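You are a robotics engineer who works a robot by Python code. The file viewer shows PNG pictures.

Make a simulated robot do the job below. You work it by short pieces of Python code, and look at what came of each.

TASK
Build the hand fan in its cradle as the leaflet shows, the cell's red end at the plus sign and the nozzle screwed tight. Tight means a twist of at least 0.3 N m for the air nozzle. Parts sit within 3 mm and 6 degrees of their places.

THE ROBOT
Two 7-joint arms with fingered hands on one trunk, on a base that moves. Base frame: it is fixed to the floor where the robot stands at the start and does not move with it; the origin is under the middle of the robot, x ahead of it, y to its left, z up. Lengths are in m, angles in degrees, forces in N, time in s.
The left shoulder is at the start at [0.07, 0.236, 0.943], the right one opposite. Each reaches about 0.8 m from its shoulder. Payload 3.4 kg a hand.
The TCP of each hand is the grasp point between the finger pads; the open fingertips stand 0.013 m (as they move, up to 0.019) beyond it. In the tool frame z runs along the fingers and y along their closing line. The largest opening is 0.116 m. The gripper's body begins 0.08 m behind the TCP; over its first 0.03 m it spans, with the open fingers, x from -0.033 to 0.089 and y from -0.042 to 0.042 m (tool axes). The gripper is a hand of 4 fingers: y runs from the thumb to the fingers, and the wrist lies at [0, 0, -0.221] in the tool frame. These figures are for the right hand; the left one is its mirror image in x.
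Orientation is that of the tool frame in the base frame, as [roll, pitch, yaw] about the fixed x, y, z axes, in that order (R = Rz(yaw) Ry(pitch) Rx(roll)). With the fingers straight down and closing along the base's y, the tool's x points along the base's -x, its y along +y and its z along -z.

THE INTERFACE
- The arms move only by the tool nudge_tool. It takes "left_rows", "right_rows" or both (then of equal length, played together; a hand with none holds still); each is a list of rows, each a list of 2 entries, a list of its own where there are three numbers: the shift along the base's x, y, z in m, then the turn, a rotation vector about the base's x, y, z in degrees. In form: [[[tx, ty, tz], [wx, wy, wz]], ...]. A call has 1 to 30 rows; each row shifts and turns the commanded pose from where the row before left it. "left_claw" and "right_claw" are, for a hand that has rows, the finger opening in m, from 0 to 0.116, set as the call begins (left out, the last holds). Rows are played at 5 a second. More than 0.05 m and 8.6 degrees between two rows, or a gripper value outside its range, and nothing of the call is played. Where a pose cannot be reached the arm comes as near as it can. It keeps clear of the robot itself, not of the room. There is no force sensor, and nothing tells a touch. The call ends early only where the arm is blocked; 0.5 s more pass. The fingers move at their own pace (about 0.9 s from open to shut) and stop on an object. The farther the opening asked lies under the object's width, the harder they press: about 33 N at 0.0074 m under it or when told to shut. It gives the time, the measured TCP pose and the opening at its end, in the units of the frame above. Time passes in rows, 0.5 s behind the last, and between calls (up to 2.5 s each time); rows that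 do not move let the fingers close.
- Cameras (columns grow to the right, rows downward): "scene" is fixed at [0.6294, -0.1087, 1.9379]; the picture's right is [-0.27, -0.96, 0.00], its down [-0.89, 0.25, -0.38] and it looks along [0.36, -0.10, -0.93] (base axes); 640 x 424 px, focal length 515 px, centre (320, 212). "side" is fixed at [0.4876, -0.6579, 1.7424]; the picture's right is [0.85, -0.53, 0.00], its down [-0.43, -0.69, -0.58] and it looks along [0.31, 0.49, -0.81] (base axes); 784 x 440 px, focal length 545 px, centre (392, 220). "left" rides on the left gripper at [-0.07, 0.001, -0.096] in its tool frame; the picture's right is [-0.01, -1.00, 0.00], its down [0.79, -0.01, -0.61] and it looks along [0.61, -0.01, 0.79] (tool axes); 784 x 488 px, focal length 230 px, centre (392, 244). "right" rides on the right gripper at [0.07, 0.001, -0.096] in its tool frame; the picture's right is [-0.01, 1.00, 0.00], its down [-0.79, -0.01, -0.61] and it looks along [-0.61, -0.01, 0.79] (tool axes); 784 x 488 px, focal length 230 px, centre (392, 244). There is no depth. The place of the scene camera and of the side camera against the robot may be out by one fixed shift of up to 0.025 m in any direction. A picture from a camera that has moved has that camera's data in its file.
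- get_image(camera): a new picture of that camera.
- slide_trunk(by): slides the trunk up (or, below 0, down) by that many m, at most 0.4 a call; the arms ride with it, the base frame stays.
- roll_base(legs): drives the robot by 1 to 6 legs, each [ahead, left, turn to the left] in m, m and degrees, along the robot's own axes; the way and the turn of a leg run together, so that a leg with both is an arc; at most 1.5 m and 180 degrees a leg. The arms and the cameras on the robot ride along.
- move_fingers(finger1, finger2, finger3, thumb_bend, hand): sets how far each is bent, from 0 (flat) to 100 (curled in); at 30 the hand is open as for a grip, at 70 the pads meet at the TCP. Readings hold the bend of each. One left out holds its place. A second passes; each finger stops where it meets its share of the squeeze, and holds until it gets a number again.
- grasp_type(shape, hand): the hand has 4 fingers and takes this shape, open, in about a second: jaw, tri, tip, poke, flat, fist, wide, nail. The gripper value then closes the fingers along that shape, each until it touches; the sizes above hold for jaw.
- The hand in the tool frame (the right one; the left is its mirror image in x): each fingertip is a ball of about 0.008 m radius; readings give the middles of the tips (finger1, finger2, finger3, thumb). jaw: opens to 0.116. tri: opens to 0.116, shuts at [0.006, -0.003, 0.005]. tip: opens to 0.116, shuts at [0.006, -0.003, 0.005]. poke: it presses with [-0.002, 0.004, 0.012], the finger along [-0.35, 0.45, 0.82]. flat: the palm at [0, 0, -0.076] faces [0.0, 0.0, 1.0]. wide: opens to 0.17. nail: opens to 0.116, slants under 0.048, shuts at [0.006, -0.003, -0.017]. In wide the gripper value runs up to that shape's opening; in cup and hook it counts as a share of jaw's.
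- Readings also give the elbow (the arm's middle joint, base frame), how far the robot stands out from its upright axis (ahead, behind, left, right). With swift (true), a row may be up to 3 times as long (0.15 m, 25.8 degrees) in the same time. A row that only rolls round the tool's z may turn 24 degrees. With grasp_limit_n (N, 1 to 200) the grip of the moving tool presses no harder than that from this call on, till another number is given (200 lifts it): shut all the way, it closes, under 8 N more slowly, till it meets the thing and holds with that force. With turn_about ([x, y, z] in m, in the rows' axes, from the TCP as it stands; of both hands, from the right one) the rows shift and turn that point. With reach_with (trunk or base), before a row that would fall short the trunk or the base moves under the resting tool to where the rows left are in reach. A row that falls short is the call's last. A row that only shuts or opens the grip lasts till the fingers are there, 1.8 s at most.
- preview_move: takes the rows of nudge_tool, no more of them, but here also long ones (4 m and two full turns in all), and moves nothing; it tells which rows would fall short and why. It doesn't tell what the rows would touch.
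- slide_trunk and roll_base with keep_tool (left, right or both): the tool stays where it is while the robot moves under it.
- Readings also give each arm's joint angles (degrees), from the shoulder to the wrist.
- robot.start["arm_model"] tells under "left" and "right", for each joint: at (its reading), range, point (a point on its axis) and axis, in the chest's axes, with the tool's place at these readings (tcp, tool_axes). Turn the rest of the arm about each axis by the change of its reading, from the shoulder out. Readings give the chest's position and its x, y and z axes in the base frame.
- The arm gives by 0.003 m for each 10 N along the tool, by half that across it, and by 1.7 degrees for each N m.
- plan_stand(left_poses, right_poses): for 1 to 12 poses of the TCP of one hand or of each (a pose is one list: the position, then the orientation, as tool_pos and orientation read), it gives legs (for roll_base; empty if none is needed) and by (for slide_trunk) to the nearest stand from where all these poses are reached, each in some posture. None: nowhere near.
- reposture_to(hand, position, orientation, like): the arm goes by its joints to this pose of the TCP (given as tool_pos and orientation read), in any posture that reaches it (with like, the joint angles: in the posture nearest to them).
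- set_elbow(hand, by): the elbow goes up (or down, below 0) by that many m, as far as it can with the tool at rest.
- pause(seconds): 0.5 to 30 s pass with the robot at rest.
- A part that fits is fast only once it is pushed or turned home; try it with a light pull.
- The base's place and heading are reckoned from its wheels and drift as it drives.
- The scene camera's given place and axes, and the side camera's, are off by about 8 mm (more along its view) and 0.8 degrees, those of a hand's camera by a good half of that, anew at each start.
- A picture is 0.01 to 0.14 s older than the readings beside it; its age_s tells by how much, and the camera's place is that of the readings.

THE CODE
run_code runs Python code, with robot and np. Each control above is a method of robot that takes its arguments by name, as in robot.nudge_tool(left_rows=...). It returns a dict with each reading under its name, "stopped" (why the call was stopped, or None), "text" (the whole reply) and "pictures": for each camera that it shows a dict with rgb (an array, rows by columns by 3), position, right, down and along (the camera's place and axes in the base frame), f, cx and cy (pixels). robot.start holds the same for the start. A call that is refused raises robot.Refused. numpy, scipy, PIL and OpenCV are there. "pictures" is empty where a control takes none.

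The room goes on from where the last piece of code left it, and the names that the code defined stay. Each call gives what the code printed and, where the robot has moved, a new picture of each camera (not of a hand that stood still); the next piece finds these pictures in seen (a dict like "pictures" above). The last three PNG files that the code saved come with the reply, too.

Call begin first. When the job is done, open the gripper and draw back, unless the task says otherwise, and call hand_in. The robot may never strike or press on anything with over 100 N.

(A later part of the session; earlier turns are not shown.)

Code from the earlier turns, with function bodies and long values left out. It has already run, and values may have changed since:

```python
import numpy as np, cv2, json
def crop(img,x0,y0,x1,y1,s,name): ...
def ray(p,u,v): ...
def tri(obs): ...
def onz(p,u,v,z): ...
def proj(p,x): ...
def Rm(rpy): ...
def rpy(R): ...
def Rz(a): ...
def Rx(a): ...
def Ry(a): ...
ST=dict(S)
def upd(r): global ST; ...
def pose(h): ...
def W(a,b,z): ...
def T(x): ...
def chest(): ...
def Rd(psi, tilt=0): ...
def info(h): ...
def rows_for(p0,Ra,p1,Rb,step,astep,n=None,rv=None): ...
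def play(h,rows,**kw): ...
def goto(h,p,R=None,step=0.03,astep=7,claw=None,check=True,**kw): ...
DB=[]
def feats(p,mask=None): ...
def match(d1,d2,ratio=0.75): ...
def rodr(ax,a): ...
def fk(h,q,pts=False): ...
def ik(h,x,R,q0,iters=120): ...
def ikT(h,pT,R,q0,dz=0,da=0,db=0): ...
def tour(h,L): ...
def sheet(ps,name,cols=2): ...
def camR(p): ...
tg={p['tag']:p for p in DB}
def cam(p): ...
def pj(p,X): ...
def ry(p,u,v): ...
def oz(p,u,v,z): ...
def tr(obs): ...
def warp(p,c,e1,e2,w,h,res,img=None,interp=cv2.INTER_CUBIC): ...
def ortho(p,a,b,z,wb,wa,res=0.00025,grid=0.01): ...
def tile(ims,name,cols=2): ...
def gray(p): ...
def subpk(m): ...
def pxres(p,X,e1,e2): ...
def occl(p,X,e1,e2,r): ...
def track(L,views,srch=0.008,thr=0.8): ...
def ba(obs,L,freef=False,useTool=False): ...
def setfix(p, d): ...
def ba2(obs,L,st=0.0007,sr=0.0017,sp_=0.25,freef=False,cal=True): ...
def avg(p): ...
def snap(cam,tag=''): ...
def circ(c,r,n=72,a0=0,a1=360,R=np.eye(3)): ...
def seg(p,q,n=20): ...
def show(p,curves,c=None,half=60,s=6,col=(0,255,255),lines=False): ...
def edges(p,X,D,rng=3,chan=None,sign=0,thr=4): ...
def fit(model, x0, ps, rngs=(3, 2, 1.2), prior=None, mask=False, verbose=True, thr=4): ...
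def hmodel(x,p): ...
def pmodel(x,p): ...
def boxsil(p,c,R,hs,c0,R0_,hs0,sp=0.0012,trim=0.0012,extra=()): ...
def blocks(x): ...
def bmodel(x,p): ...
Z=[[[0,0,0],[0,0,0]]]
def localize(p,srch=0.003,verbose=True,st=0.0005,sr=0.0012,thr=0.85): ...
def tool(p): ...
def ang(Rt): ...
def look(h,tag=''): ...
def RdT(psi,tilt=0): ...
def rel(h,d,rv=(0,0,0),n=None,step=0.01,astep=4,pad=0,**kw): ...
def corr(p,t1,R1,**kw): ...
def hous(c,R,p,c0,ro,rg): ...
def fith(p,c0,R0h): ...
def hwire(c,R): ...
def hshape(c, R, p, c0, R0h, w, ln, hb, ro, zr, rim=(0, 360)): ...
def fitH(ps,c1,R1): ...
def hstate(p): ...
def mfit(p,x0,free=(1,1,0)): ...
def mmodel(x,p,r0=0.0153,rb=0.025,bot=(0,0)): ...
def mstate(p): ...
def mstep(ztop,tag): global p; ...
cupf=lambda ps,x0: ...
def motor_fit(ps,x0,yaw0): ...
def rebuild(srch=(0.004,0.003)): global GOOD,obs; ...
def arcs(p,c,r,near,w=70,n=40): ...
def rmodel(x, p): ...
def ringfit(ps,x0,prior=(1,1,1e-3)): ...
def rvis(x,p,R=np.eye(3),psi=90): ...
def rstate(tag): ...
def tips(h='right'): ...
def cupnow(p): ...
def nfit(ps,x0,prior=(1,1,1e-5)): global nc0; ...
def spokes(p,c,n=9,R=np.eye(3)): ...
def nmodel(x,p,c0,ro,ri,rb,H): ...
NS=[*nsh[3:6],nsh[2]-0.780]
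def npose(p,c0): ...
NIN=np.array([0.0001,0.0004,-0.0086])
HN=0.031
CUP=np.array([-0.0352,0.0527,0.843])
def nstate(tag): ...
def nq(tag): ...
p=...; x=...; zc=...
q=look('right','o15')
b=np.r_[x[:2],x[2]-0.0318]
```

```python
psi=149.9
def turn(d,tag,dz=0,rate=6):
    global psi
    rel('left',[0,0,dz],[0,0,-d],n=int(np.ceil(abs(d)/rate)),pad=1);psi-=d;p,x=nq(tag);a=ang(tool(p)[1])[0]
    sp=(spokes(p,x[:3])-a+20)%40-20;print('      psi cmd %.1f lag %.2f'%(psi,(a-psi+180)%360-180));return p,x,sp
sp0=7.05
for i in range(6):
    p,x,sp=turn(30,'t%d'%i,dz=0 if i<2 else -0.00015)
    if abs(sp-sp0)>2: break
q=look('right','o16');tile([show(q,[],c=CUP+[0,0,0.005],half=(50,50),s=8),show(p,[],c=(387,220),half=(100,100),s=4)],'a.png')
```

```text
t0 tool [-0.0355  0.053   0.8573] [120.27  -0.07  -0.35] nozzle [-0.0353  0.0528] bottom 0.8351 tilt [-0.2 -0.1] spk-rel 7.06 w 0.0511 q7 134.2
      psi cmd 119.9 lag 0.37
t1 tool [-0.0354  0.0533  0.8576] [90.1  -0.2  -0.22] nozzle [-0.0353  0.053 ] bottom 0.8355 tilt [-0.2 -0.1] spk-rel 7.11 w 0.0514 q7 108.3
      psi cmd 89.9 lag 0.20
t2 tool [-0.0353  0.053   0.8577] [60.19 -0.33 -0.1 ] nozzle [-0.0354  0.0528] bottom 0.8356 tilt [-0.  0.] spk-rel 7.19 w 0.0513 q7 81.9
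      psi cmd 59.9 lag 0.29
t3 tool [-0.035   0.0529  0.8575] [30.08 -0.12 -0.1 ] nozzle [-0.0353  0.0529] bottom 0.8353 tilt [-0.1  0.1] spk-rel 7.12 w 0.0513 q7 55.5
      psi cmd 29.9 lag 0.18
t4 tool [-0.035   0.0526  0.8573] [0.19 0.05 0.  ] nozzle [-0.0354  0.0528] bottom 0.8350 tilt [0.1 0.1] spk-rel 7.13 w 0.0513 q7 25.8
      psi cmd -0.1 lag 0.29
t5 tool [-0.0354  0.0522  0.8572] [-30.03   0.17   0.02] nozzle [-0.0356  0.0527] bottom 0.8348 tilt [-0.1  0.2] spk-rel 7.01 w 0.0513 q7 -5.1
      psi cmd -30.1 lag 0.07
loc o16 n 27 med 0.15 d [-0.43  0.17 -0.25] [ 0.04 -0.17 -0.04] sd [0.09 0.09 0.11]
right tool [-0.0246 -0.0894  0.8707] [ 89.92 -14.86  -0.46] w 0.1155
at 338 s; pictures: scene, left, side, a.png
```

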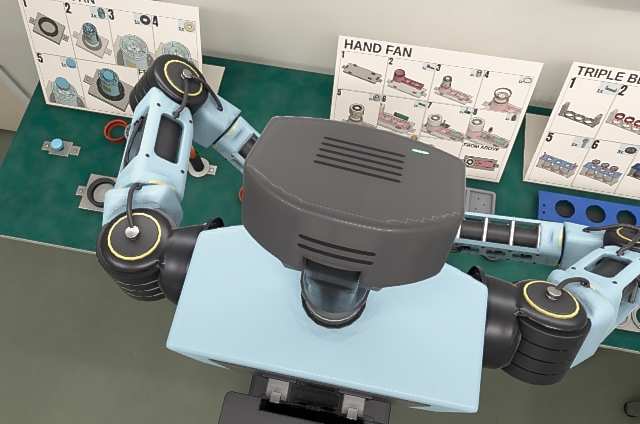

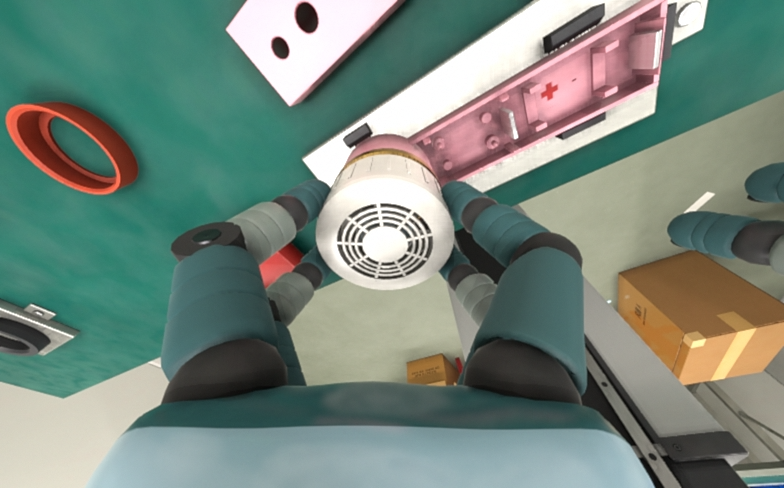

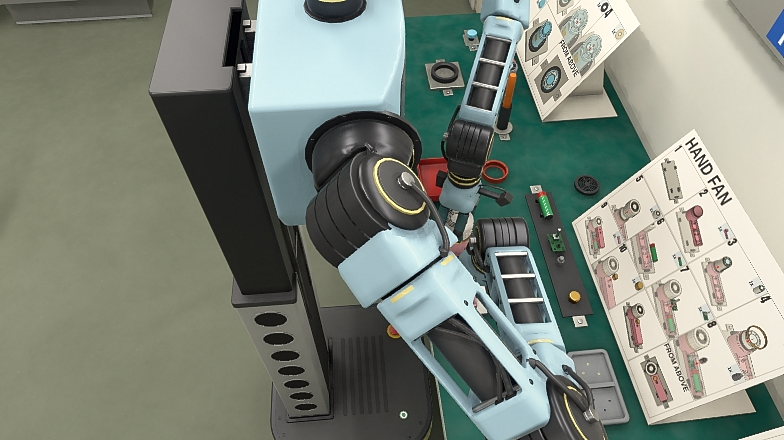

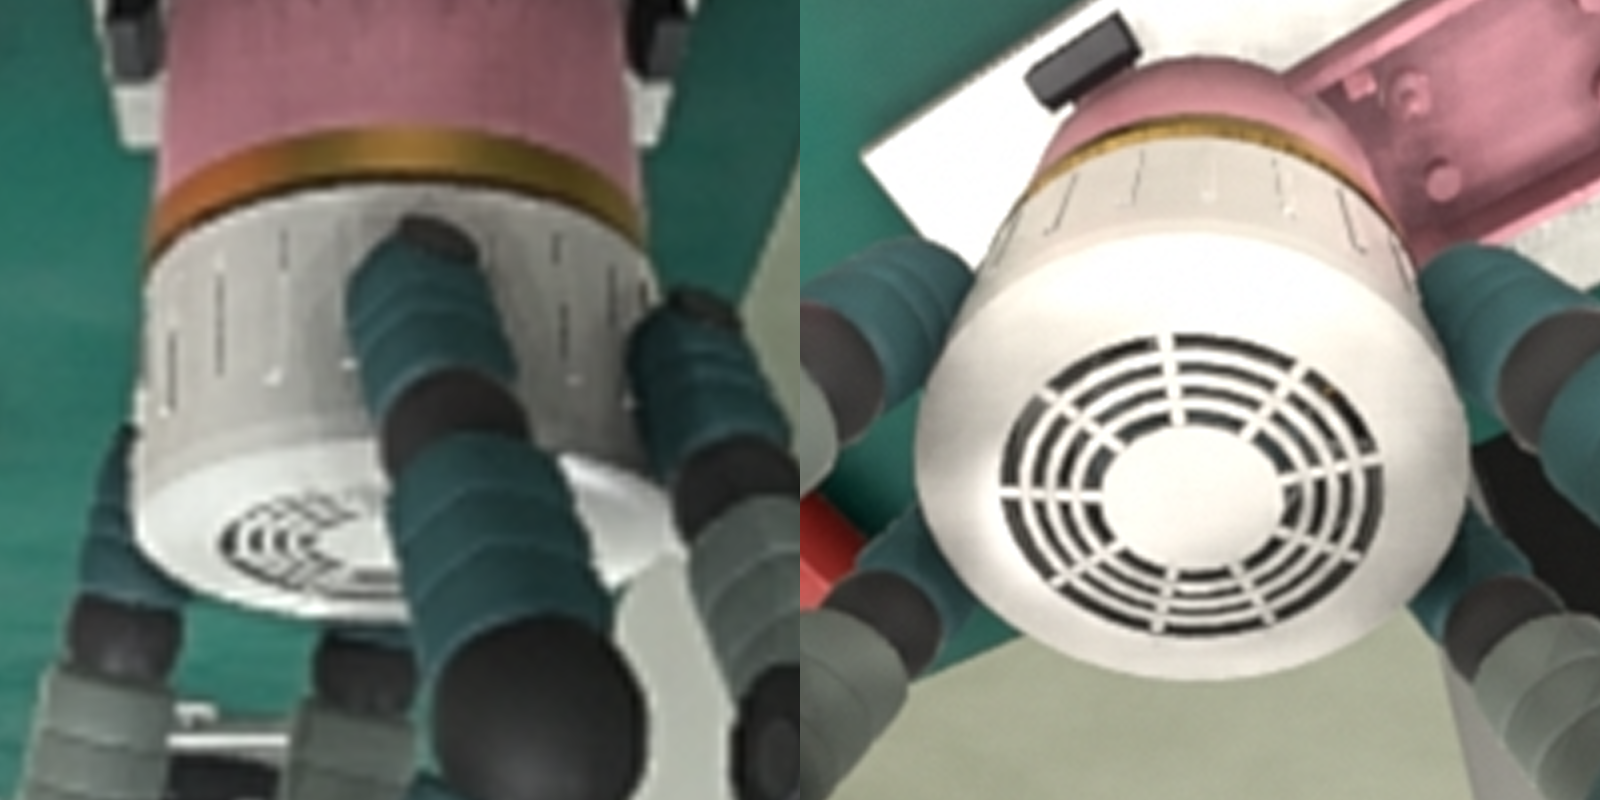

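```python
rel('right',[0,-0.015,0],n=2)
for i in range(6,11):
    p,x,sp=turn(30 if i<10 else 25,'t%d'%i,dz=-0.00015)
    if abs(sp-sp0)>2: break
q=look('right','o17');tile([show(q,[],c=CUP+[0,0,0.005],half=(50,50),s=8),show(p,[],c=(387,220),half=(100,100),s=4)],'a.png')
```

```text
t6 tool [-0.0355  0.0522  0.8565] [-60.15   0.13  -0.14] nozzle [-0.0354  0.0528] bottom 0.8344 tilt [ 0.2 -0. ] spk-rel 7.25 w 0.0513 q7 -35.5
      psi cmd -60.1 lag -0.05
t7 tool [-0.0357  0.0525  0.8565] [-89.95   0.16  -0.17] nozzle [-0.0354  0.0528] bottom 0.8343 tilt [ 0.2 -0. ] spk-rel 7.10 w 0.0513 q7 -64.9
      psi cmd -90.1 lag 0.15
t8 tool [-0.0362  0.0524  0.8568] [-119.93    0.06   -0.23] nozzle [-0.0357  0.0526] bottom 0.8345 tilt [ 0.2 -0.2] spk-rel 7.27 w 0.0513 q7 -94.2
      psi cmd -120.1 lag 0.17
t9 tool [-0.0353  0.0527  0.8563] [-149.91   -0.05   -0.21] nozzle [-0.0349  0.0528] bottom 0.8341 tilt [ 0.1 -0.2] spk-rel 7.21 w 0.0513 q7 -124.6
      psi cmd -150.1 lag 0.19
t10 tool [-0.0353  0.0529  0.8567] [-175.14   -0.05   -0.22] nozzle [-0.0348  0.0526] bottom 0.8343 tilt [ 0.1 -0.1] spk-rel 7.16 w 0.0513 q7 -146.3
      psi cmd -175.1 lag -0.04
loc o17 n 28 med 0.2 d [-0.28  0.45 -0.61] [ 0.01 -0.13  0.04] sd [0.1  0.1  0.13]
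right tool [-0.024  -0.1046  0.8706] [ 89.92 -14.83  -0.48] w 0.1155
at 348 s; pictures: scene, right, left, side, a.png
```

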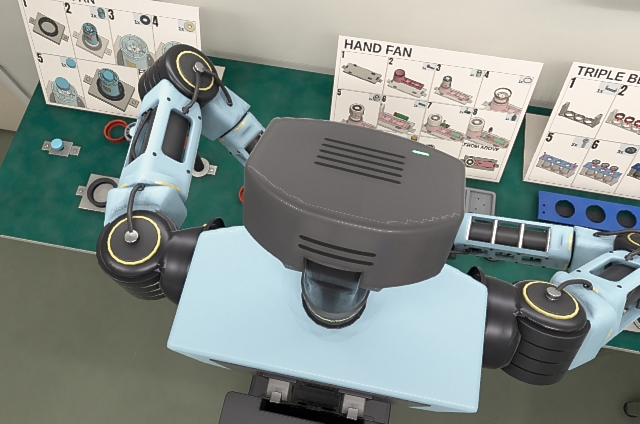

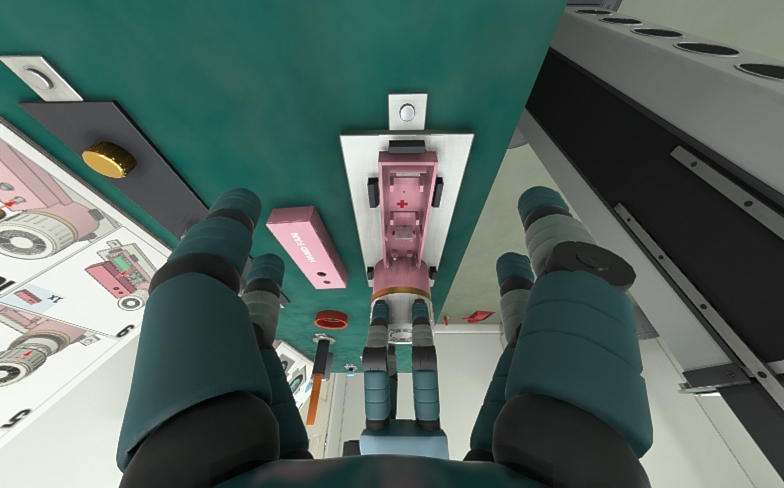

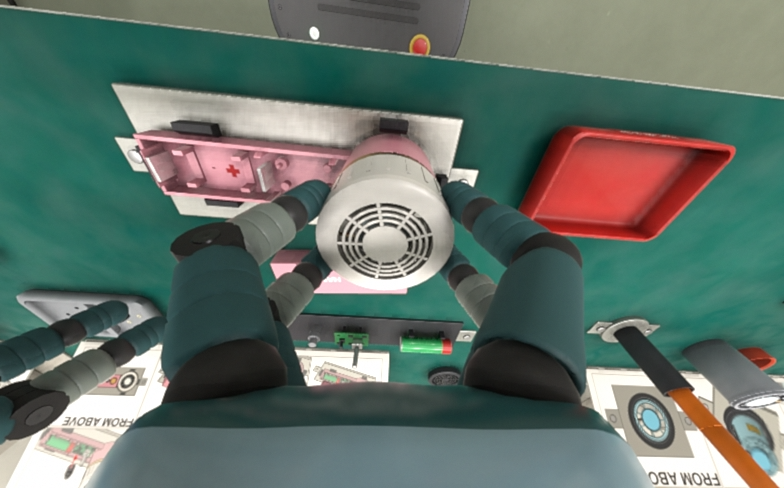

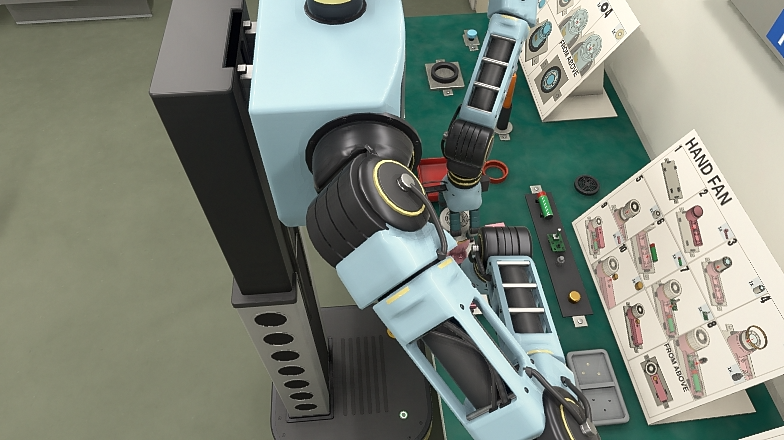

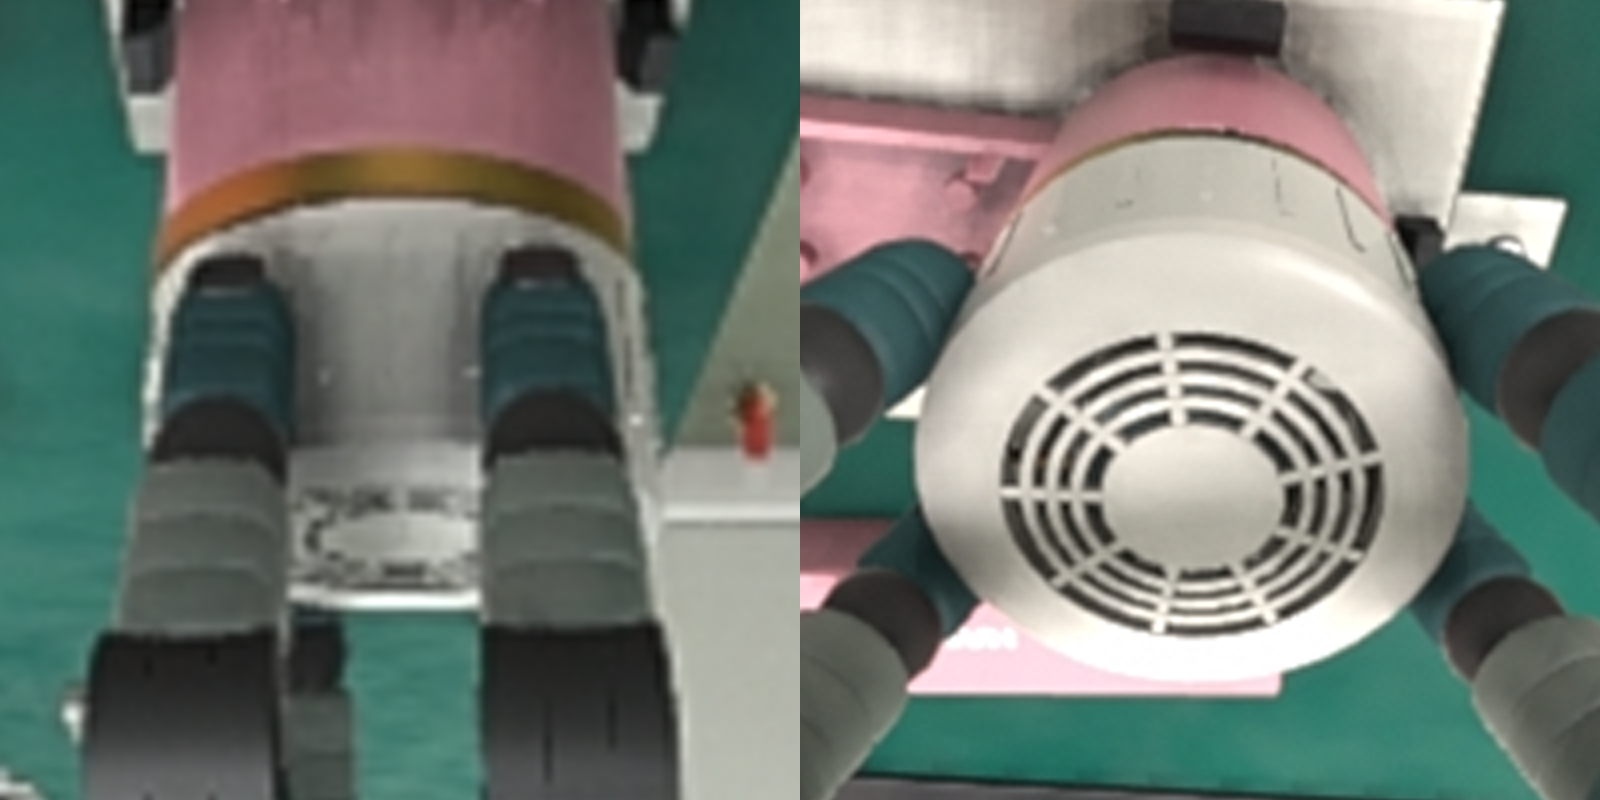

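```python
rel('left',[0,0,0.002],n=1,pad=1)
play('left',Z*3,left_claw=0.08);p,x=nq('t11')
rel('left',[0,0,0],[0,0,295],n=25,pad=1);psi+=295
def nfree(tag):
    p=snap('left',tag);localize(p,verbose=False);t,R=tool(p);c=np.array([-0.0352,0.0527,0.8660])
    x=fit(lambda x,q:nmodel(x,q,c,*NS),[*c,0,0],[p],rngs=(3,1.5,1.2),prior=[1,1,1,1,1],verbose=False);print(tag,'tool',t,ang(R).round(2),'nozzle',x[:3],'spokes',round(spokes(p,x[:3]),2));return p,x
p,x=nfree('t12')
corr(p,x[:3]+[0,0,-0.0094]-RdT(psi)@[0.0001,0.0004,0],RdT(psi),n=2,pad=1);p,x=nfree('t13')
play('left',Z*6,left_claw=0.0,grasp_limit_n=14);p,x=nq('t14');print(tips('left'))
```

```text
t11 tool [-0.0356  0.0534  0.858 ] [-175.18   -0.1    -0.18] nozzle [-0.0354  0.0532] bottom 0.8339 tilt [-0.  -0.2] spk-rel 7.87 w 0.0786 q7 -146.4
t12 tool [-0.0365  0.0533  0.8583] [119.96   0.04   0.2 ] nozzle [-0.0359  0.0534  0.8657] spokes -7.28
t13 tool [-0.0353  0.0531  0.8567] [119.99   0.13  -0.29] nozzle [-0.0359  0.0532  0.8655] spokes -7.2
t14 tool [-0.0352  0.0531  0.8565] [119.98   0.19  -0.24] nozzle [-0.036   0.0531] bottom 0.8340 tilt [-0.2 -0.3] spk-rel -7.48 w 0.0518 q7 111.2
w 0.0518 y [ 0.0351  0.0344 -0.0335 -0.0331] z [0.0049 0.0039 0.0041 0.0038]
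at 359 s; pictures: scene, left, side
```

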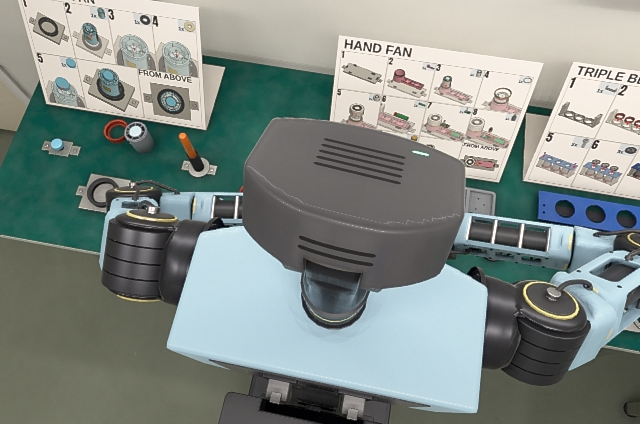

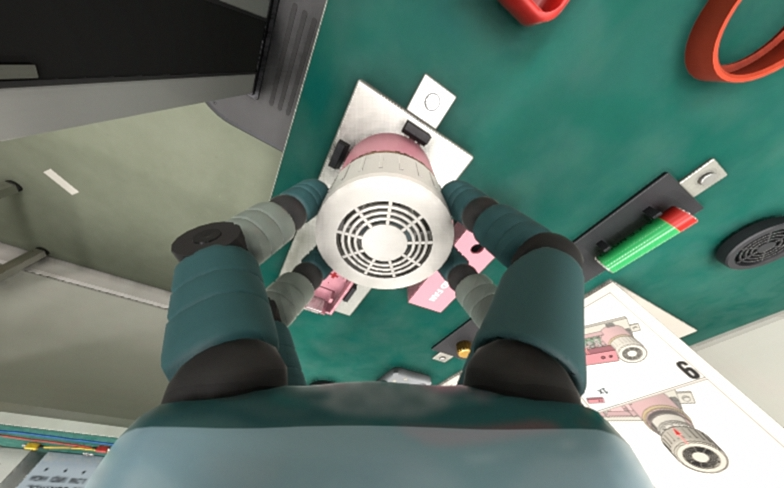

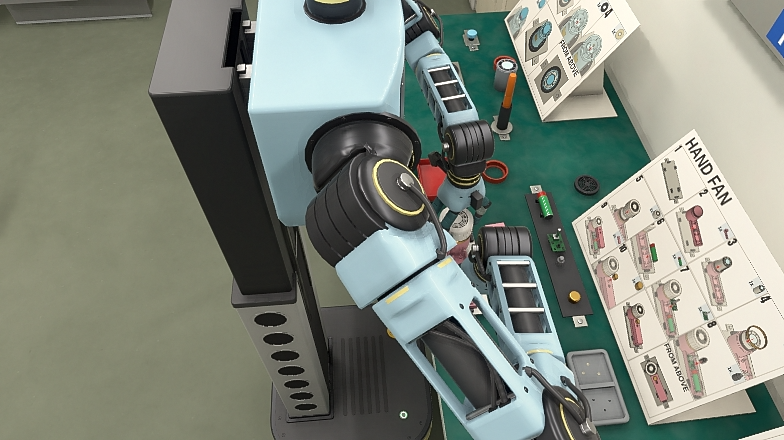

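```python
info('left');psi=120.0;sp0=-7.48
rel('left',[0,0,-0.0015],n=1)
for i in range(14):
    p,x,sp=turn(15,'u%d'%i,dz=-0.00005,rate=4)
    if abs((sp-sp0+20)%40-20)>1.0: break
q=look('right','o18');tile([show(q,[],c=(403,220),half=(100,100),s=4),show(p,[],c=(387,220),half=(100,100),s=4)],'a.png');print(tips('left'))
```

```text
left T [-0.0358  0.052   0.8571] rot zyx [120.    0.1  -0.3] w 0.0518 q [26.1, 33.5, -79.0, 121.0, -148.6, 92.1, 111.2] elbowT [-0.098  0.351  1.09 ]
u0 tool [-0.0352  0.0532  0.856 ] [105.19   0.05  -0.01] nozzle [-0.0357  0.0534] bottom 0.8340 tilt [-0.2  0.1] spk-rel -7.18 w 0.0518 q7 98.4
      psi cmd 105.0 lag 0.19
u1 tool [-0.0347  0.0534  0.8559] [90.25  0.1  -0.3 ] nozzle [-0.0351  0.0537] bottom 0.8339 tilt [-0.2 -0. ] spk-rel -7.11 w 0.0518 q7 85.5
      psi cmd 90.0 lag 0.25
u2 tool [-0.0345  0.0533  0.8561] [75.19  0.07  0.01] nozzle [-0.0349  0.0538] bottom 0.8340 tilt [-0.2  0.2] spk-rel -7.04 w 0.0518 q7 72.3
      psi cmd 75.0 lag 0.19
u3 tool [-0.0348  0.0531  0.8559] [59.92  0.   -0.03] nozzle [-0.0349  0.0537] bottom 0.8338 tilt [-0.2  0.1] spk-rel -7.33 w 0.0518 q7 59.1
      psi cmd 60.0 lag -0.08
u4 tool [-0.0349  0.0532  0.8559] [44.97  0.05 -0.05] nozzle [-0.0349  0.0539] bottom 0.8340 tilt [-0.1  0. ] spk-rel -7.27 w 0.0517 q7 45.9
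      psi cmd 45.0 lag -0.03
u5 tool [-0.0349  0.0532  0.8556] [30.07  0.05 -0.07] nozzle [-0.0347  0.0538] bottom 0.8339 tilt [ 0.  -0.3] spk-rel -7.28 w 0.0518 q7 33.3
      psi cmd 30.0 lag 0.07
u6 tool [-0.0349  0.0531  0.8555] [14.98  0.03 -0.09] nozzle [-0.0346  0.0536] bottom 0.8339 tilt [ 0.2 -0.4] spk-rel -7.16 w 0.0518 q7 20.0
      psi cmd 15.0 lag -0.02
u7 tool [-0.0348  0.0531  0.8556] [ 0.19 -0.12 -0.14] nozzle [-0.0344  0.0535] bottom 0.8336 tilt [0.2 0.1] spk-rel -7.26 w 0.0518 q7 7.1
      psi cmd 0.0 lag 0.19
u8 tool [-0.035   0.0531  0.8554] [-15.04   0.12  -0.31] nozzle [-0.0344  0.0533] bottom 0.8338 tilt [-0.2 -0.3] spk-rel -7.33 w 0.0518 q7 -6.8
      psi cmd -15.0 lag -0.04
u9 tool [-0.0346  0.053   0.8557] [-30.16   0.14  -0.35] nozzle [-0.0337  0.0529] bottom 0.8341 tilt [-0.6  0.1] spk-rel -7.47 w 0.0518 q7 -20.3
      psi cmd -30.0 lag -0.16
u10 tool [-0.0346  0.053   0.8557] [-44.75   0.32  -0.41] nozzle [-0.0337  0.0526] bottom 0.8342 tilt [-0.5 -0. ] spk-rel -7.59 w 0.0517 q7 -33.4
      psi cmd -45.0 lag 0.25
u11 tool [-0.0349  0.0528  0.8553] [-59.7    0.25  -0.46] nozzle [-0.0344  0.0527] bottom 0.8331 tilt [0.2 0.3] spk-rel -7.36 w 0.0517 q7 -46.5
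      psi cmd -60.0 lag 0.30
u12 tool [-0.0347  0.0528  0.8554] [-74.84   0.17  -0.62] nozzle [-0.0342  0.0526] bottom 0.8332 tilt [0.3 0.4] spk-rel -7.40 w 0.0517 q7 -59.8
      psi cmd -75.0 lag 0.16
u13 tool [-0.0344  0.053   0.8555] [-89.47  -0.01  -0.66] nozzle [-0.0341  0.0527] bottom 0.8334 tilt [0.4 0.6] spk-rel -7.13 w 0.0517 q7 -72.7
      psi cmd -90.0 lag 0.53
loc o18 n 29 med 0.19 d [-0.27  0.44 -0.66] [ 0.01 -0.13  0.05] sd [0.1  0.09 0.12]
right tool [-0.0242 -0.1045  0.8707] [ 89.93 -14.82  -0.49] w 0.1155
w 0.0517 y [ 0.0344  0.0335 -0.0335 -0.034 ] z [0.0051 0.0039 0.0041 0.0037]
at 378 s; pictures: scene, left, side, a.png
```

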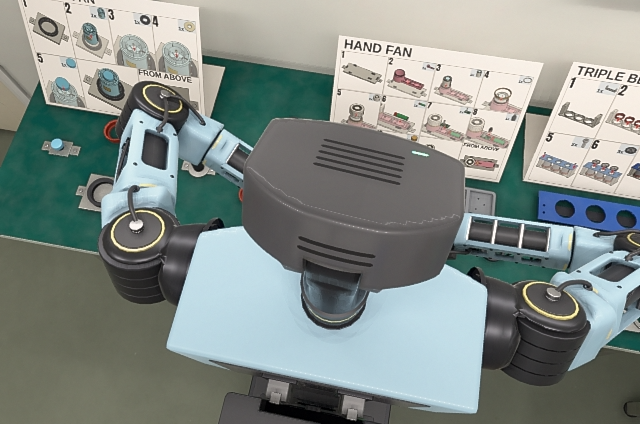

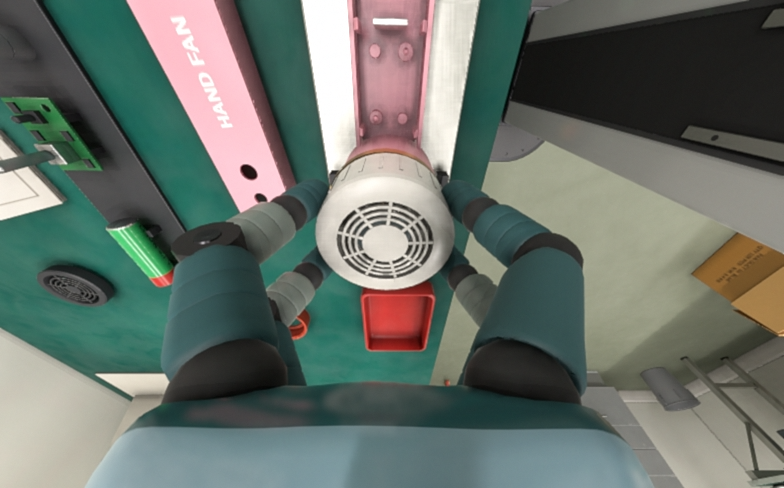

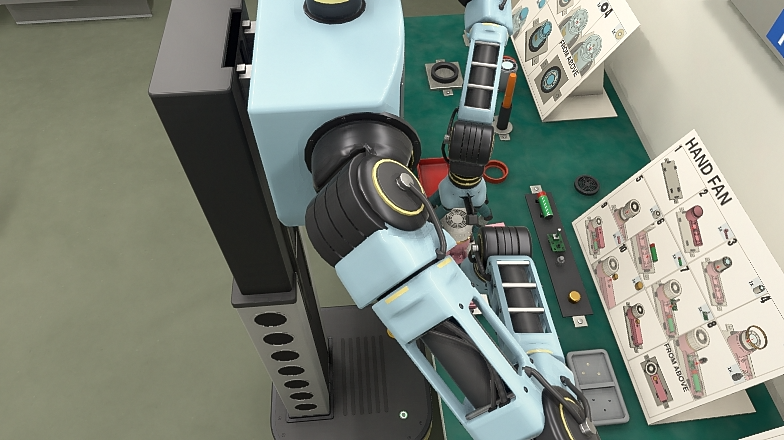

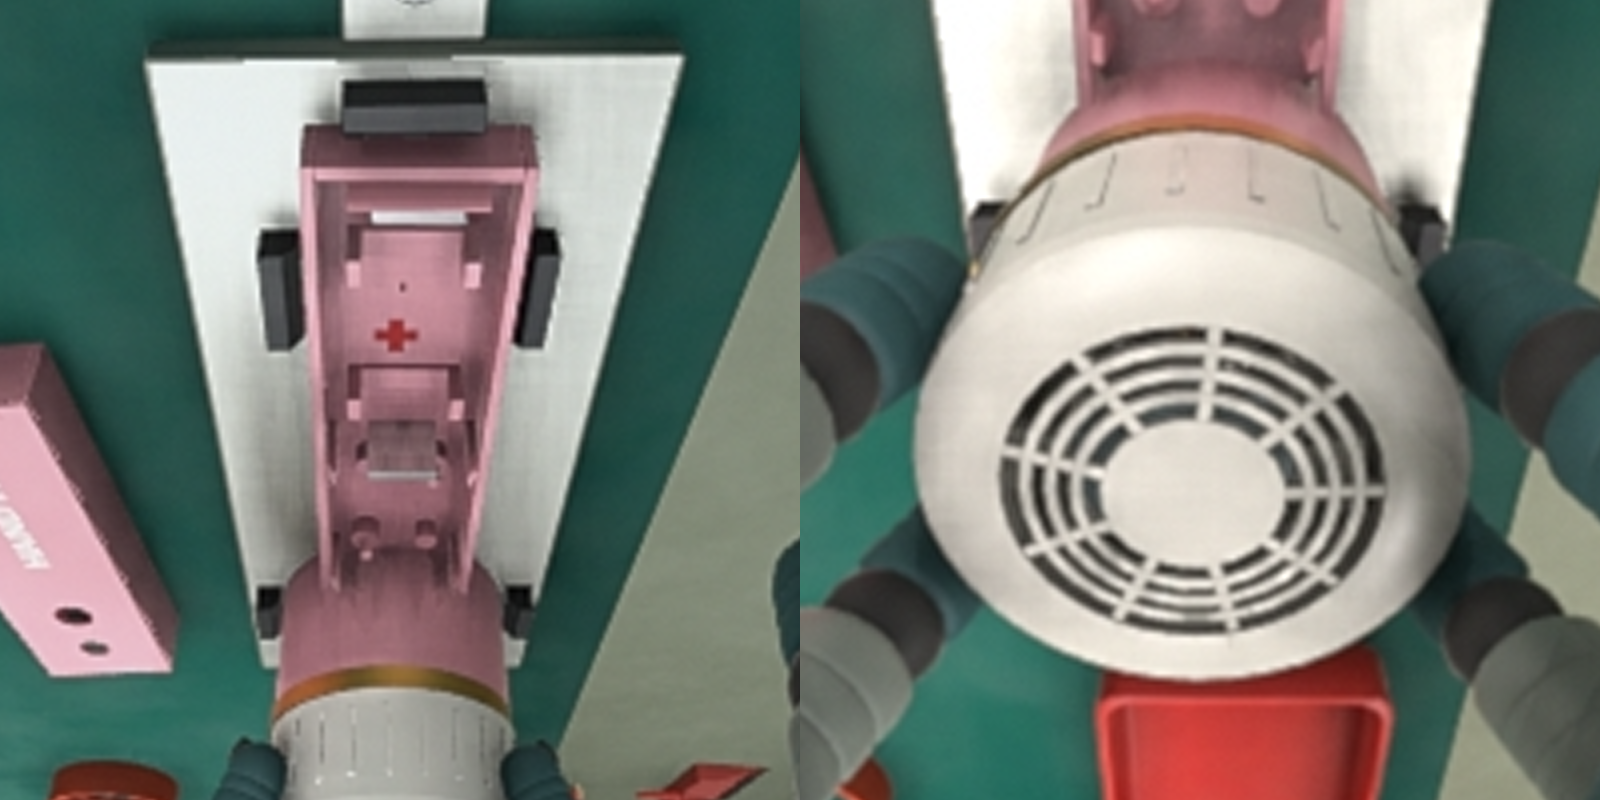

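```python
for i in range(8):
    p,x,sp=turn(5,'v%d'%i,rate=2.5);print('      ',tips('left'))
    if abs((sp-sp0+20)%40-20)>2.5: break
q=look('right','o19');tile([show(q,[],c=(403,220),half=(100,100),s=4),show(p,[],c=(387,220),half=(100,100),s=4)],'a.png')
```

```text
v0 tool [-0.0345  0.053   0.8551] [-94.57   0.15  -0.51] nozzle [-0.0342  0.0527] bottom 0.8330 tilt [0.4 0.4] spk-rel -6.81 w 0.0517 q7 -77.0
      psi cmd -95.0 lag 0.43
       w 0.0517 y [ 0.0344  0.0335 -0.0335 -0.034 ] z [0.0051 0.0039 0.0041 0.0037]
v1 tool [-0.0349  0.0531  0.8556] [-99.28  -0.15  -0.58] nozzle [-0.0346  0.0527] bottom 0.8334 tilt [0.4 0.4] spk-rel -6.56 w 0.0517 q7 -81.2
      psi cmd -100.0 lag 0.72
       w 0.0517 y [ 0.0344  0.0335 -0.0335 -0.034 ] z [0.0051 0.0039 0.0041 0.0037]
v2 tool [-0.0353  0.053   0.8556] [-104.08    0.05   -0.38] nozzle [-0.0351  0.0526] bottom 0.8334 tilt [0.3 0.1] spk-rel -6.20 w 0.0517 q7 -85.0
      psi cmd -105.0 lag 0.92
       w 0.0517 y [ 0.0344  0.0335 -0.0335 -0.034 ] z [0.0051 0.0039 0.0041 0.0037]
v3 tool [-0.0348  0.0531  0.8551] [-109.2    -0.06   -0.44] nozzle [-0.0349  0.0528] bottom 0.8330 tilt [0.3 0.1] spk-rel -5.75 w 0.0518 q7 -89.8
      psi cmd -110.0 lag 0.80
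       w 0.0518 y [ 0.0344  0.0335 -0.0335 -0.034 ] z [0.0051 0.0039 0.0041 0.0037]
v4 tool [-0.0344  0.0529  0.8553] [-113.8    -0.1    -0.74] nozzle [-0.0346  0.0525] bottom 0.8332 tilt [0.5 0.3] spk-rel -5.41 w 0.0518 q7 -94.2
      psi cmd -115.0 lag 1.20
       w 0.0518 y [ 0.0344  0.0335 -0.0335 -0.034 ] z [0.0051 0.0039 0.0041 0.0037]
v5 tool [-0.0346  0.053   0.8555] [-118.54   -0.08   -0.61] nozzle [-0.0351  0.0521] bottom 0.8342 tilt [-0.5  0.6] spk-rel -4.94 w 0.0518 q7 -98.1
      psi cmd -120.0 lag 1.46
       w 0.0518 y [ 0.0344  0.0335 -0.0335 -0.034 ] z [0.0051 0.0039 0.0041 0.0037]
loc o19 n 28 med 0.23 d [-0.23  0.44 -0.72] [ 0.02 -0.12  0.05] sd [0.1  0.1  0.13]
right tool [-0.0238 -0.1044  0.8706] [ 89.93 -14.83  -0.48] w 0.1155
at 383 s; pictures: scene, left, side, a.png
```

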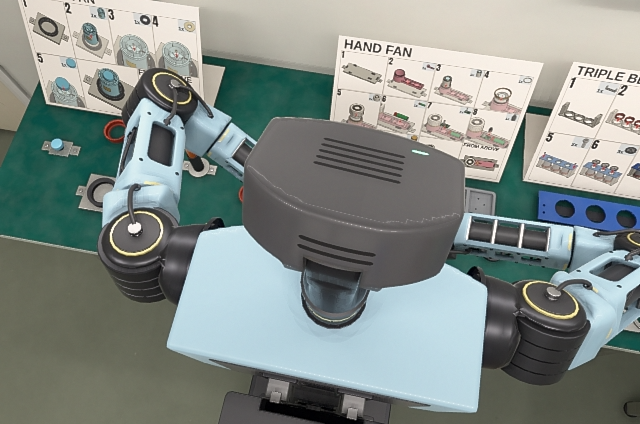

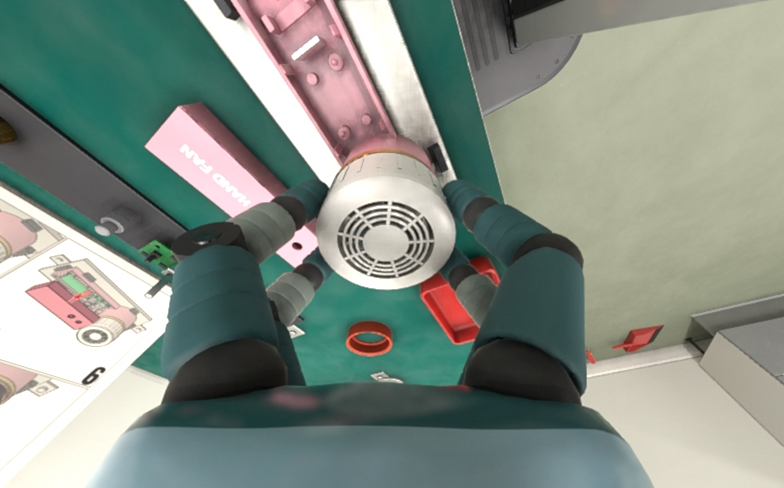

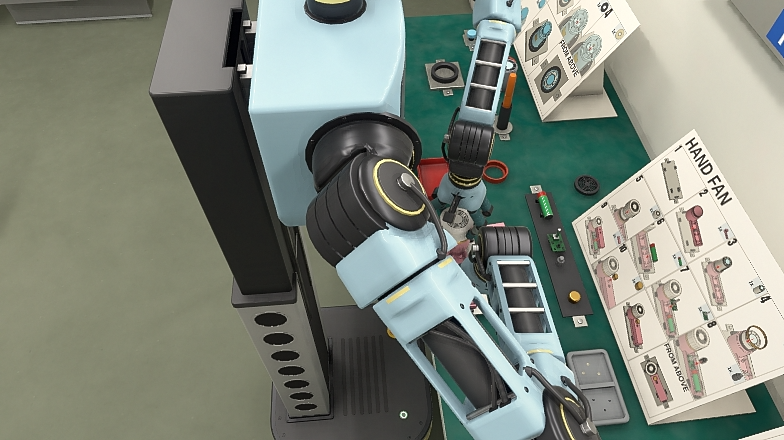

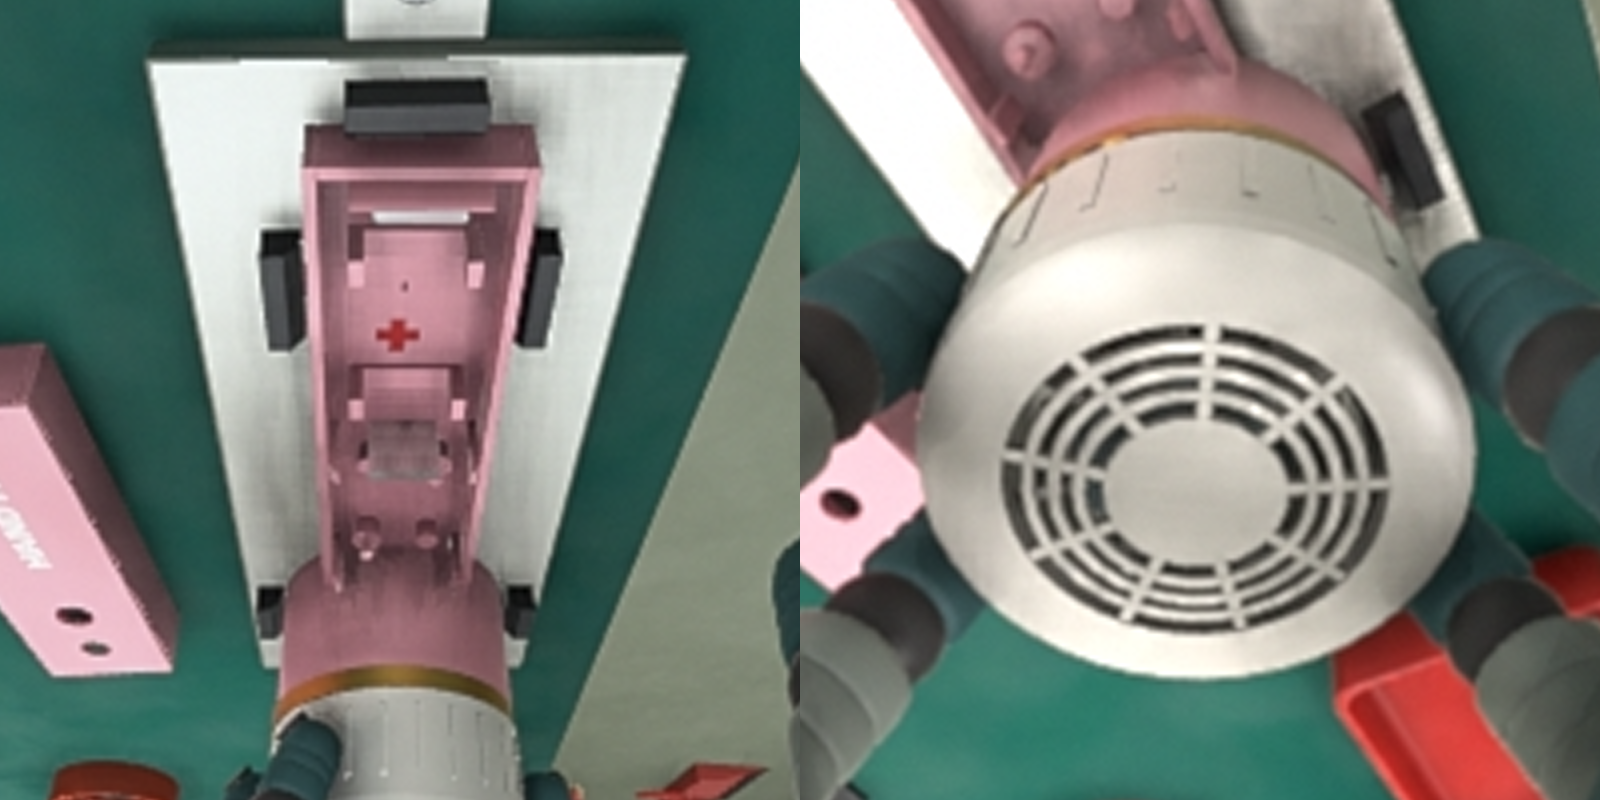

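```python
def nabs(p):
    c=np.array([-0.0348,0.0527,0.8649]);x=fit(lambda x,q:nmodel([*x,0,0],q,c,*NS),c,[p],rngs=(3,1.5,1.2),verbose=False);return round(spokes(p,x),2)
print('abs',[nabs(tg['v%d'%i]) for i in range(6)])
p,x=nq('w_');print(ang(tool(p)[1])[0]-psi,nabs(p))
for i in range(3):
    p,x,sp=turn(-1.0,'w%d'%i);print('      abs',nabs(p))
```

```text
abs [np.float64(18.61), np.float64(14.15), np.float64(9.71), np.float64(5.05), np.float64(0.81), np.float64(-3.48)]
w_ tool [-0.0346  0.053   0.8555] [-118.54   -0.08   -0.6 ] nozzle [-0.0352  0.0521] bottom 0.8342 tilt [-0.5  0.6] spk-rel -4.93 w 0.0518 q7 -98.1
1.4617435563630181 -3.48
w0 tool [-0.0346  0.053   0.855 ] [-118.1    -0.14   -0.6 ] nozzle [-0.0352  0.0522] bottom 0.8337 tilt [-0.6  0.6] spk-rel -5.34 w 0.0518 q7 -97.8
      psi cmd -119.0 lag 0.90
      abs -3.45
w1 tool [-0.0348  0.0529  0.855 ] [-117.36    0.06   -0.43] nozzle [-0.035   0.0526] bottom 0.8330 tilt [ 0.4 -0.1] spk-rel -5.91 w 0.0518 q7 -96.9
      psi cmd -118.0 lag 0.64
      abs -3.27
w2 tool [-0.0349  0.0528  0.8549] [-116.83   -0.09   -0.52] nozzle [-0.0351  0.0526] bottom 0.8330 tilt [ 0.3 -0.1] spk-rel -6.35 w 0.0518 q7 -96.6
      psi cmd -117.0 lag 0.17
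      abs -3.18
at 385 s; pictures: scene, side
```

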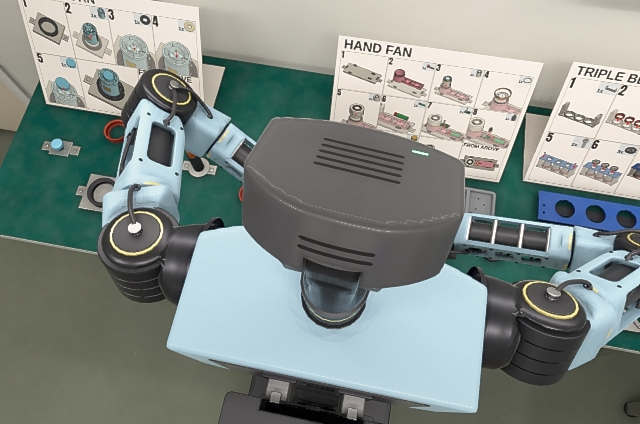

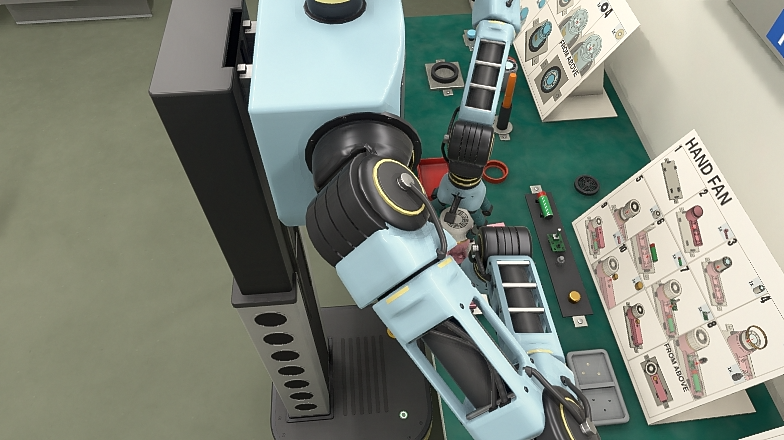

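```python
rel('left',[0,0,0.0015],n=1,pad=1)
play('left',Z*3,left_claw=0.08);p,x=nq('w3');print(nabs(p))
rel('left',[0,0,0.05],step=0.012)
rel('left',[0.03,0.06,0.0],[0,0,110],astep=7,step=0.02);rel('left',[0.02,0.06,0.03],[0,0,97],astep=7,step=0.02);info('left')
n0=len(DB)
for a,b,z,psi_,tl,t_ in [(0.10,-0.05,0.90,90,0,'b0'),(0.165,0.0,0.865,90,0,'b1')]:
    r=goto('right',W(a,b,z),Rd(psi_,tl),claw=0.07);info('right')
    if r: look('right',t_)
```

```text
w3 tool [-0.0347  0.0523  0.8562] [-117.25   -0.03   -0.52] nozzle [-0.0354  0.0525] bottom 0.8328 tilt [0. 0.] spk-rel -5.62 w 0.0793 q7 -96.8
-2.87
left T [0.0176 0.1729 0.936 ] rot zyx [90.1  0.1 -0. ] w 0.0793 q [60.4, 62.9, -93.6, 134.9, -121.3, 78.9, 76.3] elbowT [-0.079  0.455  1.229]
right T [ 0.1004 -0.0505  0.8984] rot zyx [90.4 -0.3  0. ] w 0.0701 q [64.2, 24.5, -95.5, 100.4, -116.7, 78.8, 78.8] elbowT [ 0.017 -0.336  1.192]
loc b0 n 30 med 0.13 d [ 0.03  0.6  -0.06] [-0.01 -0.11 -0.02] sd [0.1  0.09 0.04]
right tool [ 0.1    -0.0494  0.8982] [90.29 -0.22 -0.17] w 0.0701
right T [ 0.1641 -0.0012  0.8653] rot zyx [89.8  0.2  0.2] w 0.0702 q [62.7, 8.0, -94.1, 71.9, -114.0, 74.9, 67.5] elbowT [ 0.025 -0.258  1.178]
loc b1 n 12 med 0.09 d [ 0.33  0.11 -0.54] [-0.03  0.04  0.04] sd [0.14 0.1  0.06]
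right tool [ 0.1635 -0.0011  0.8652] [89.89  0.19  0.2 ] w 0.0702
at 399 s; pictures: scene, right, left, side
```

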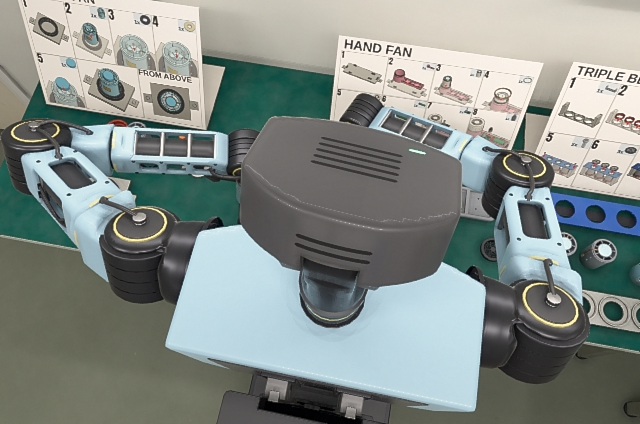

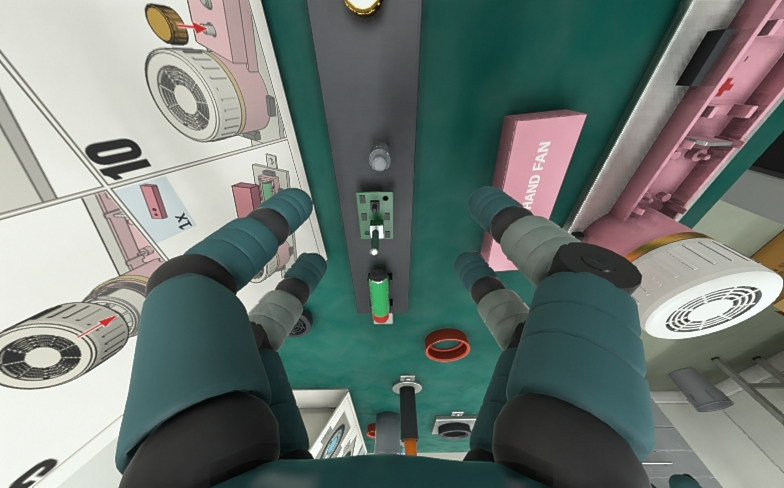

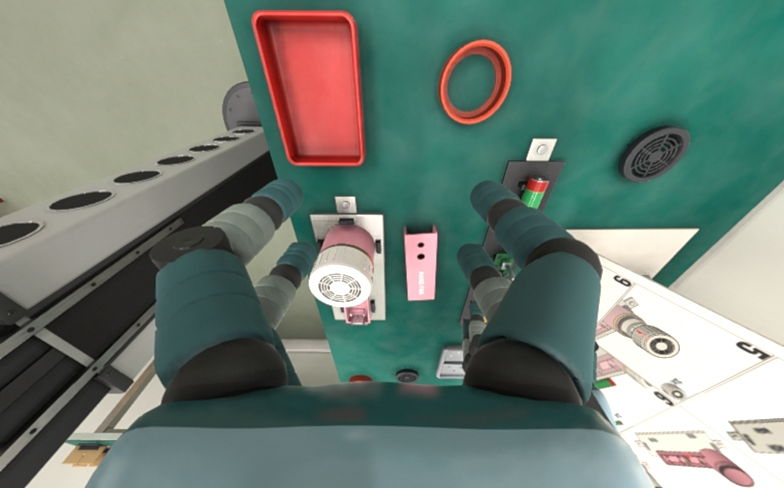

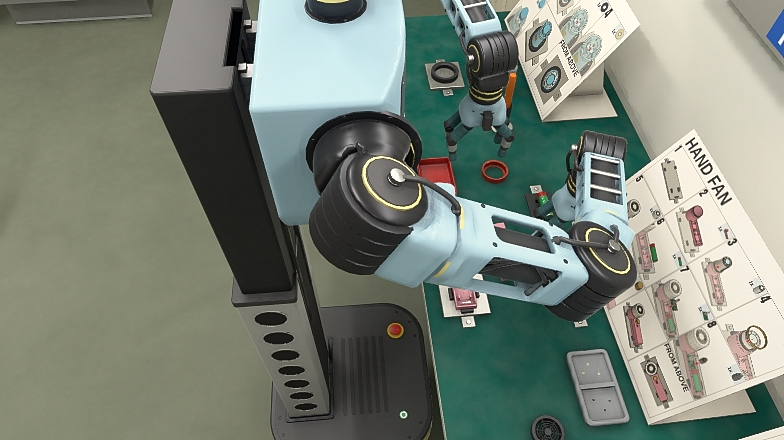

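```python
goto('left',W(0.0,0.28,0.97),Rd(90));info('left')
for a,b,z,psi_,tl,t_ in [(0.165,0.075,0.86,90,-10,'b2'),(0.17,0.12,0.85,90,0,'b3'),(0.165,0.11,0.86,30,0,'b4'),(0.17,0.02,0.86,20,0,'b5'),(0.17,-0.10,0.85,30,0,'b6'),(0.165,-0.06,0.85,90,0,'b7')]:
    r=goto('right',W(a,b,z),Rd(psi_,tl),claw=0.07 if t_=='b2' else None);info('right')
    if r: look('right',t_)
sheet([tg[t] for t in['b2','b3','b4','b5','b6','b7'] if t in tg],'a.png')
```

```text
left T [-0.0002  0.2809  0.9695] rot zyx [90.   0.2 -0.1] w 0.0793 q [61.3, 91.2, -90.1, 142.0, -113.2, 72.2, 55.1] elbowT [-0.189  0.502  1.299]
PREVIEW: right hand would fall short: row 3 (row 3: the arm would meet the robot's body; short by 0.006 m and 1.0 degrees; the last pose is in reach with the trunk moved by -0.1 m; with reach_with the robot looks for a place from which the rows are in reach)
right fingertips at the last pose, as now bent (base frame): [[1.06, -0.25, 0.859], [1.077, -0.217, 0.852], [1.154, -0.255, 0.853], [1.136, -0.288, 0.859]]
right T [ 0.1644 -0.001   0.8653] rot zyx [89.9  0.3  0. ] w 0.0702 q [62.7, 8.1, -94.1, 71.9, -114.1, 74.8, 67.6] elbowT [ 0.025 -0.258  1.178]
PREVIEW: right hand would fall short: row 5 (row 5: the arm would meet the robot's body; short by 0.019 m and 0.0 degrees; the last pose is in reach with the trunk moved by -0.15 m; with reach_with the robot looks for a place from which the rows are in reach)
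right fingertips at the last pose, as now bent (base frame): [[1.085, -0.212, 0.845], [1.102, -0.178, 0.846], [1.179, -0.217, 0.846], [1.161, -0.25, 0.846]]
right T [ 0.1644 -0.001   0.8653] rot zyx [89.9  0.3  0. ] w 0.0702 q [62.7, 8.1, -94.1, 71.9, -114.1, 74.8, 67.6] elbowT [ 0.025 -0.258  1.178]
PREVIEW: right hand would fall short: row 9 (row 9: the arm would meet the robot's body; short by 0.006 m and 3.0 degrees; the last pose is in reach with the trunk moved by -0.1 m; with reach_with the robot looks for a place from which the rows are in reach)
right fingertips at the last pose, as now bent (base frame): [[1.102, -0.179, 0.856], [1.14, -0.177, 0.856], [1.145, -0.263, 0.856], [1.107, -0.264, 0.856]]
right T [ 0.1644 -0.001   0.8653] rot zyx [89.9  0.3  0. ] w 0.0702 q [62.7, 8.1, -94.1, 71.9, -114.1, 74.8, 67.6] elbowT [ 0.025 -0.258  1.178]
right T [0.1704 0.0192 0.8608] rot zyx [19.8  0.1 -0.4] w 0.0702 q [57.3, 2.5, -86.5, 64.4, -120.9, 78.1, 133.9] elbowT [ 0.016 -0.231  1.16 ]
loc b5 n 21 med 0.17 d [ 0.64  0.07 -0.72] [ 0.   -0.08 -0.05] sd [0.08 0.09 0.07]
right tool [0.1708 0.0199 0.86  ] [19.75 -0.   -0.42] w 0.0702
right T [ 0.1714 -0.0976  0.8478] rot zyx [30.  -0.5  0.2] w 0.0702 q [56.2, 24.5, -87.1, 81.7, -119.5, 74.3, 119.8] elbowT [-0.    -0.336  1.162]
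loc b6 n 28 med 0.11 d [-0.19 -0.7  -0.15] [-0.   -0.03  0.01] sd [0.06 0.06 0.04]
right tool [ 0.1708 -0.0975  0.8478] [30.03 -0.54  0.14] w 0.0702
right T [ 0.1626 -0.0598  0.8512] rot zyx [90.1  0.2  0.3] w 0.0702 q [62.0, 18.5, -95.2, 79.1, -114.4, 72.2, 65.1] elbowT [ 0.018 -0.309  1.18 ]
loc b7 n 11 med 0.22 d [-0.2  -0.42  0.13] [-0.01 -0.04 -0.11] sd [0.19 0.11 0.09]
right tool [ 0.1624 -0.0603  0.8516] [89.96  0.23  0.28] w 0.0702
at 407 s; pictures: scene, right, left, side, a.png
```

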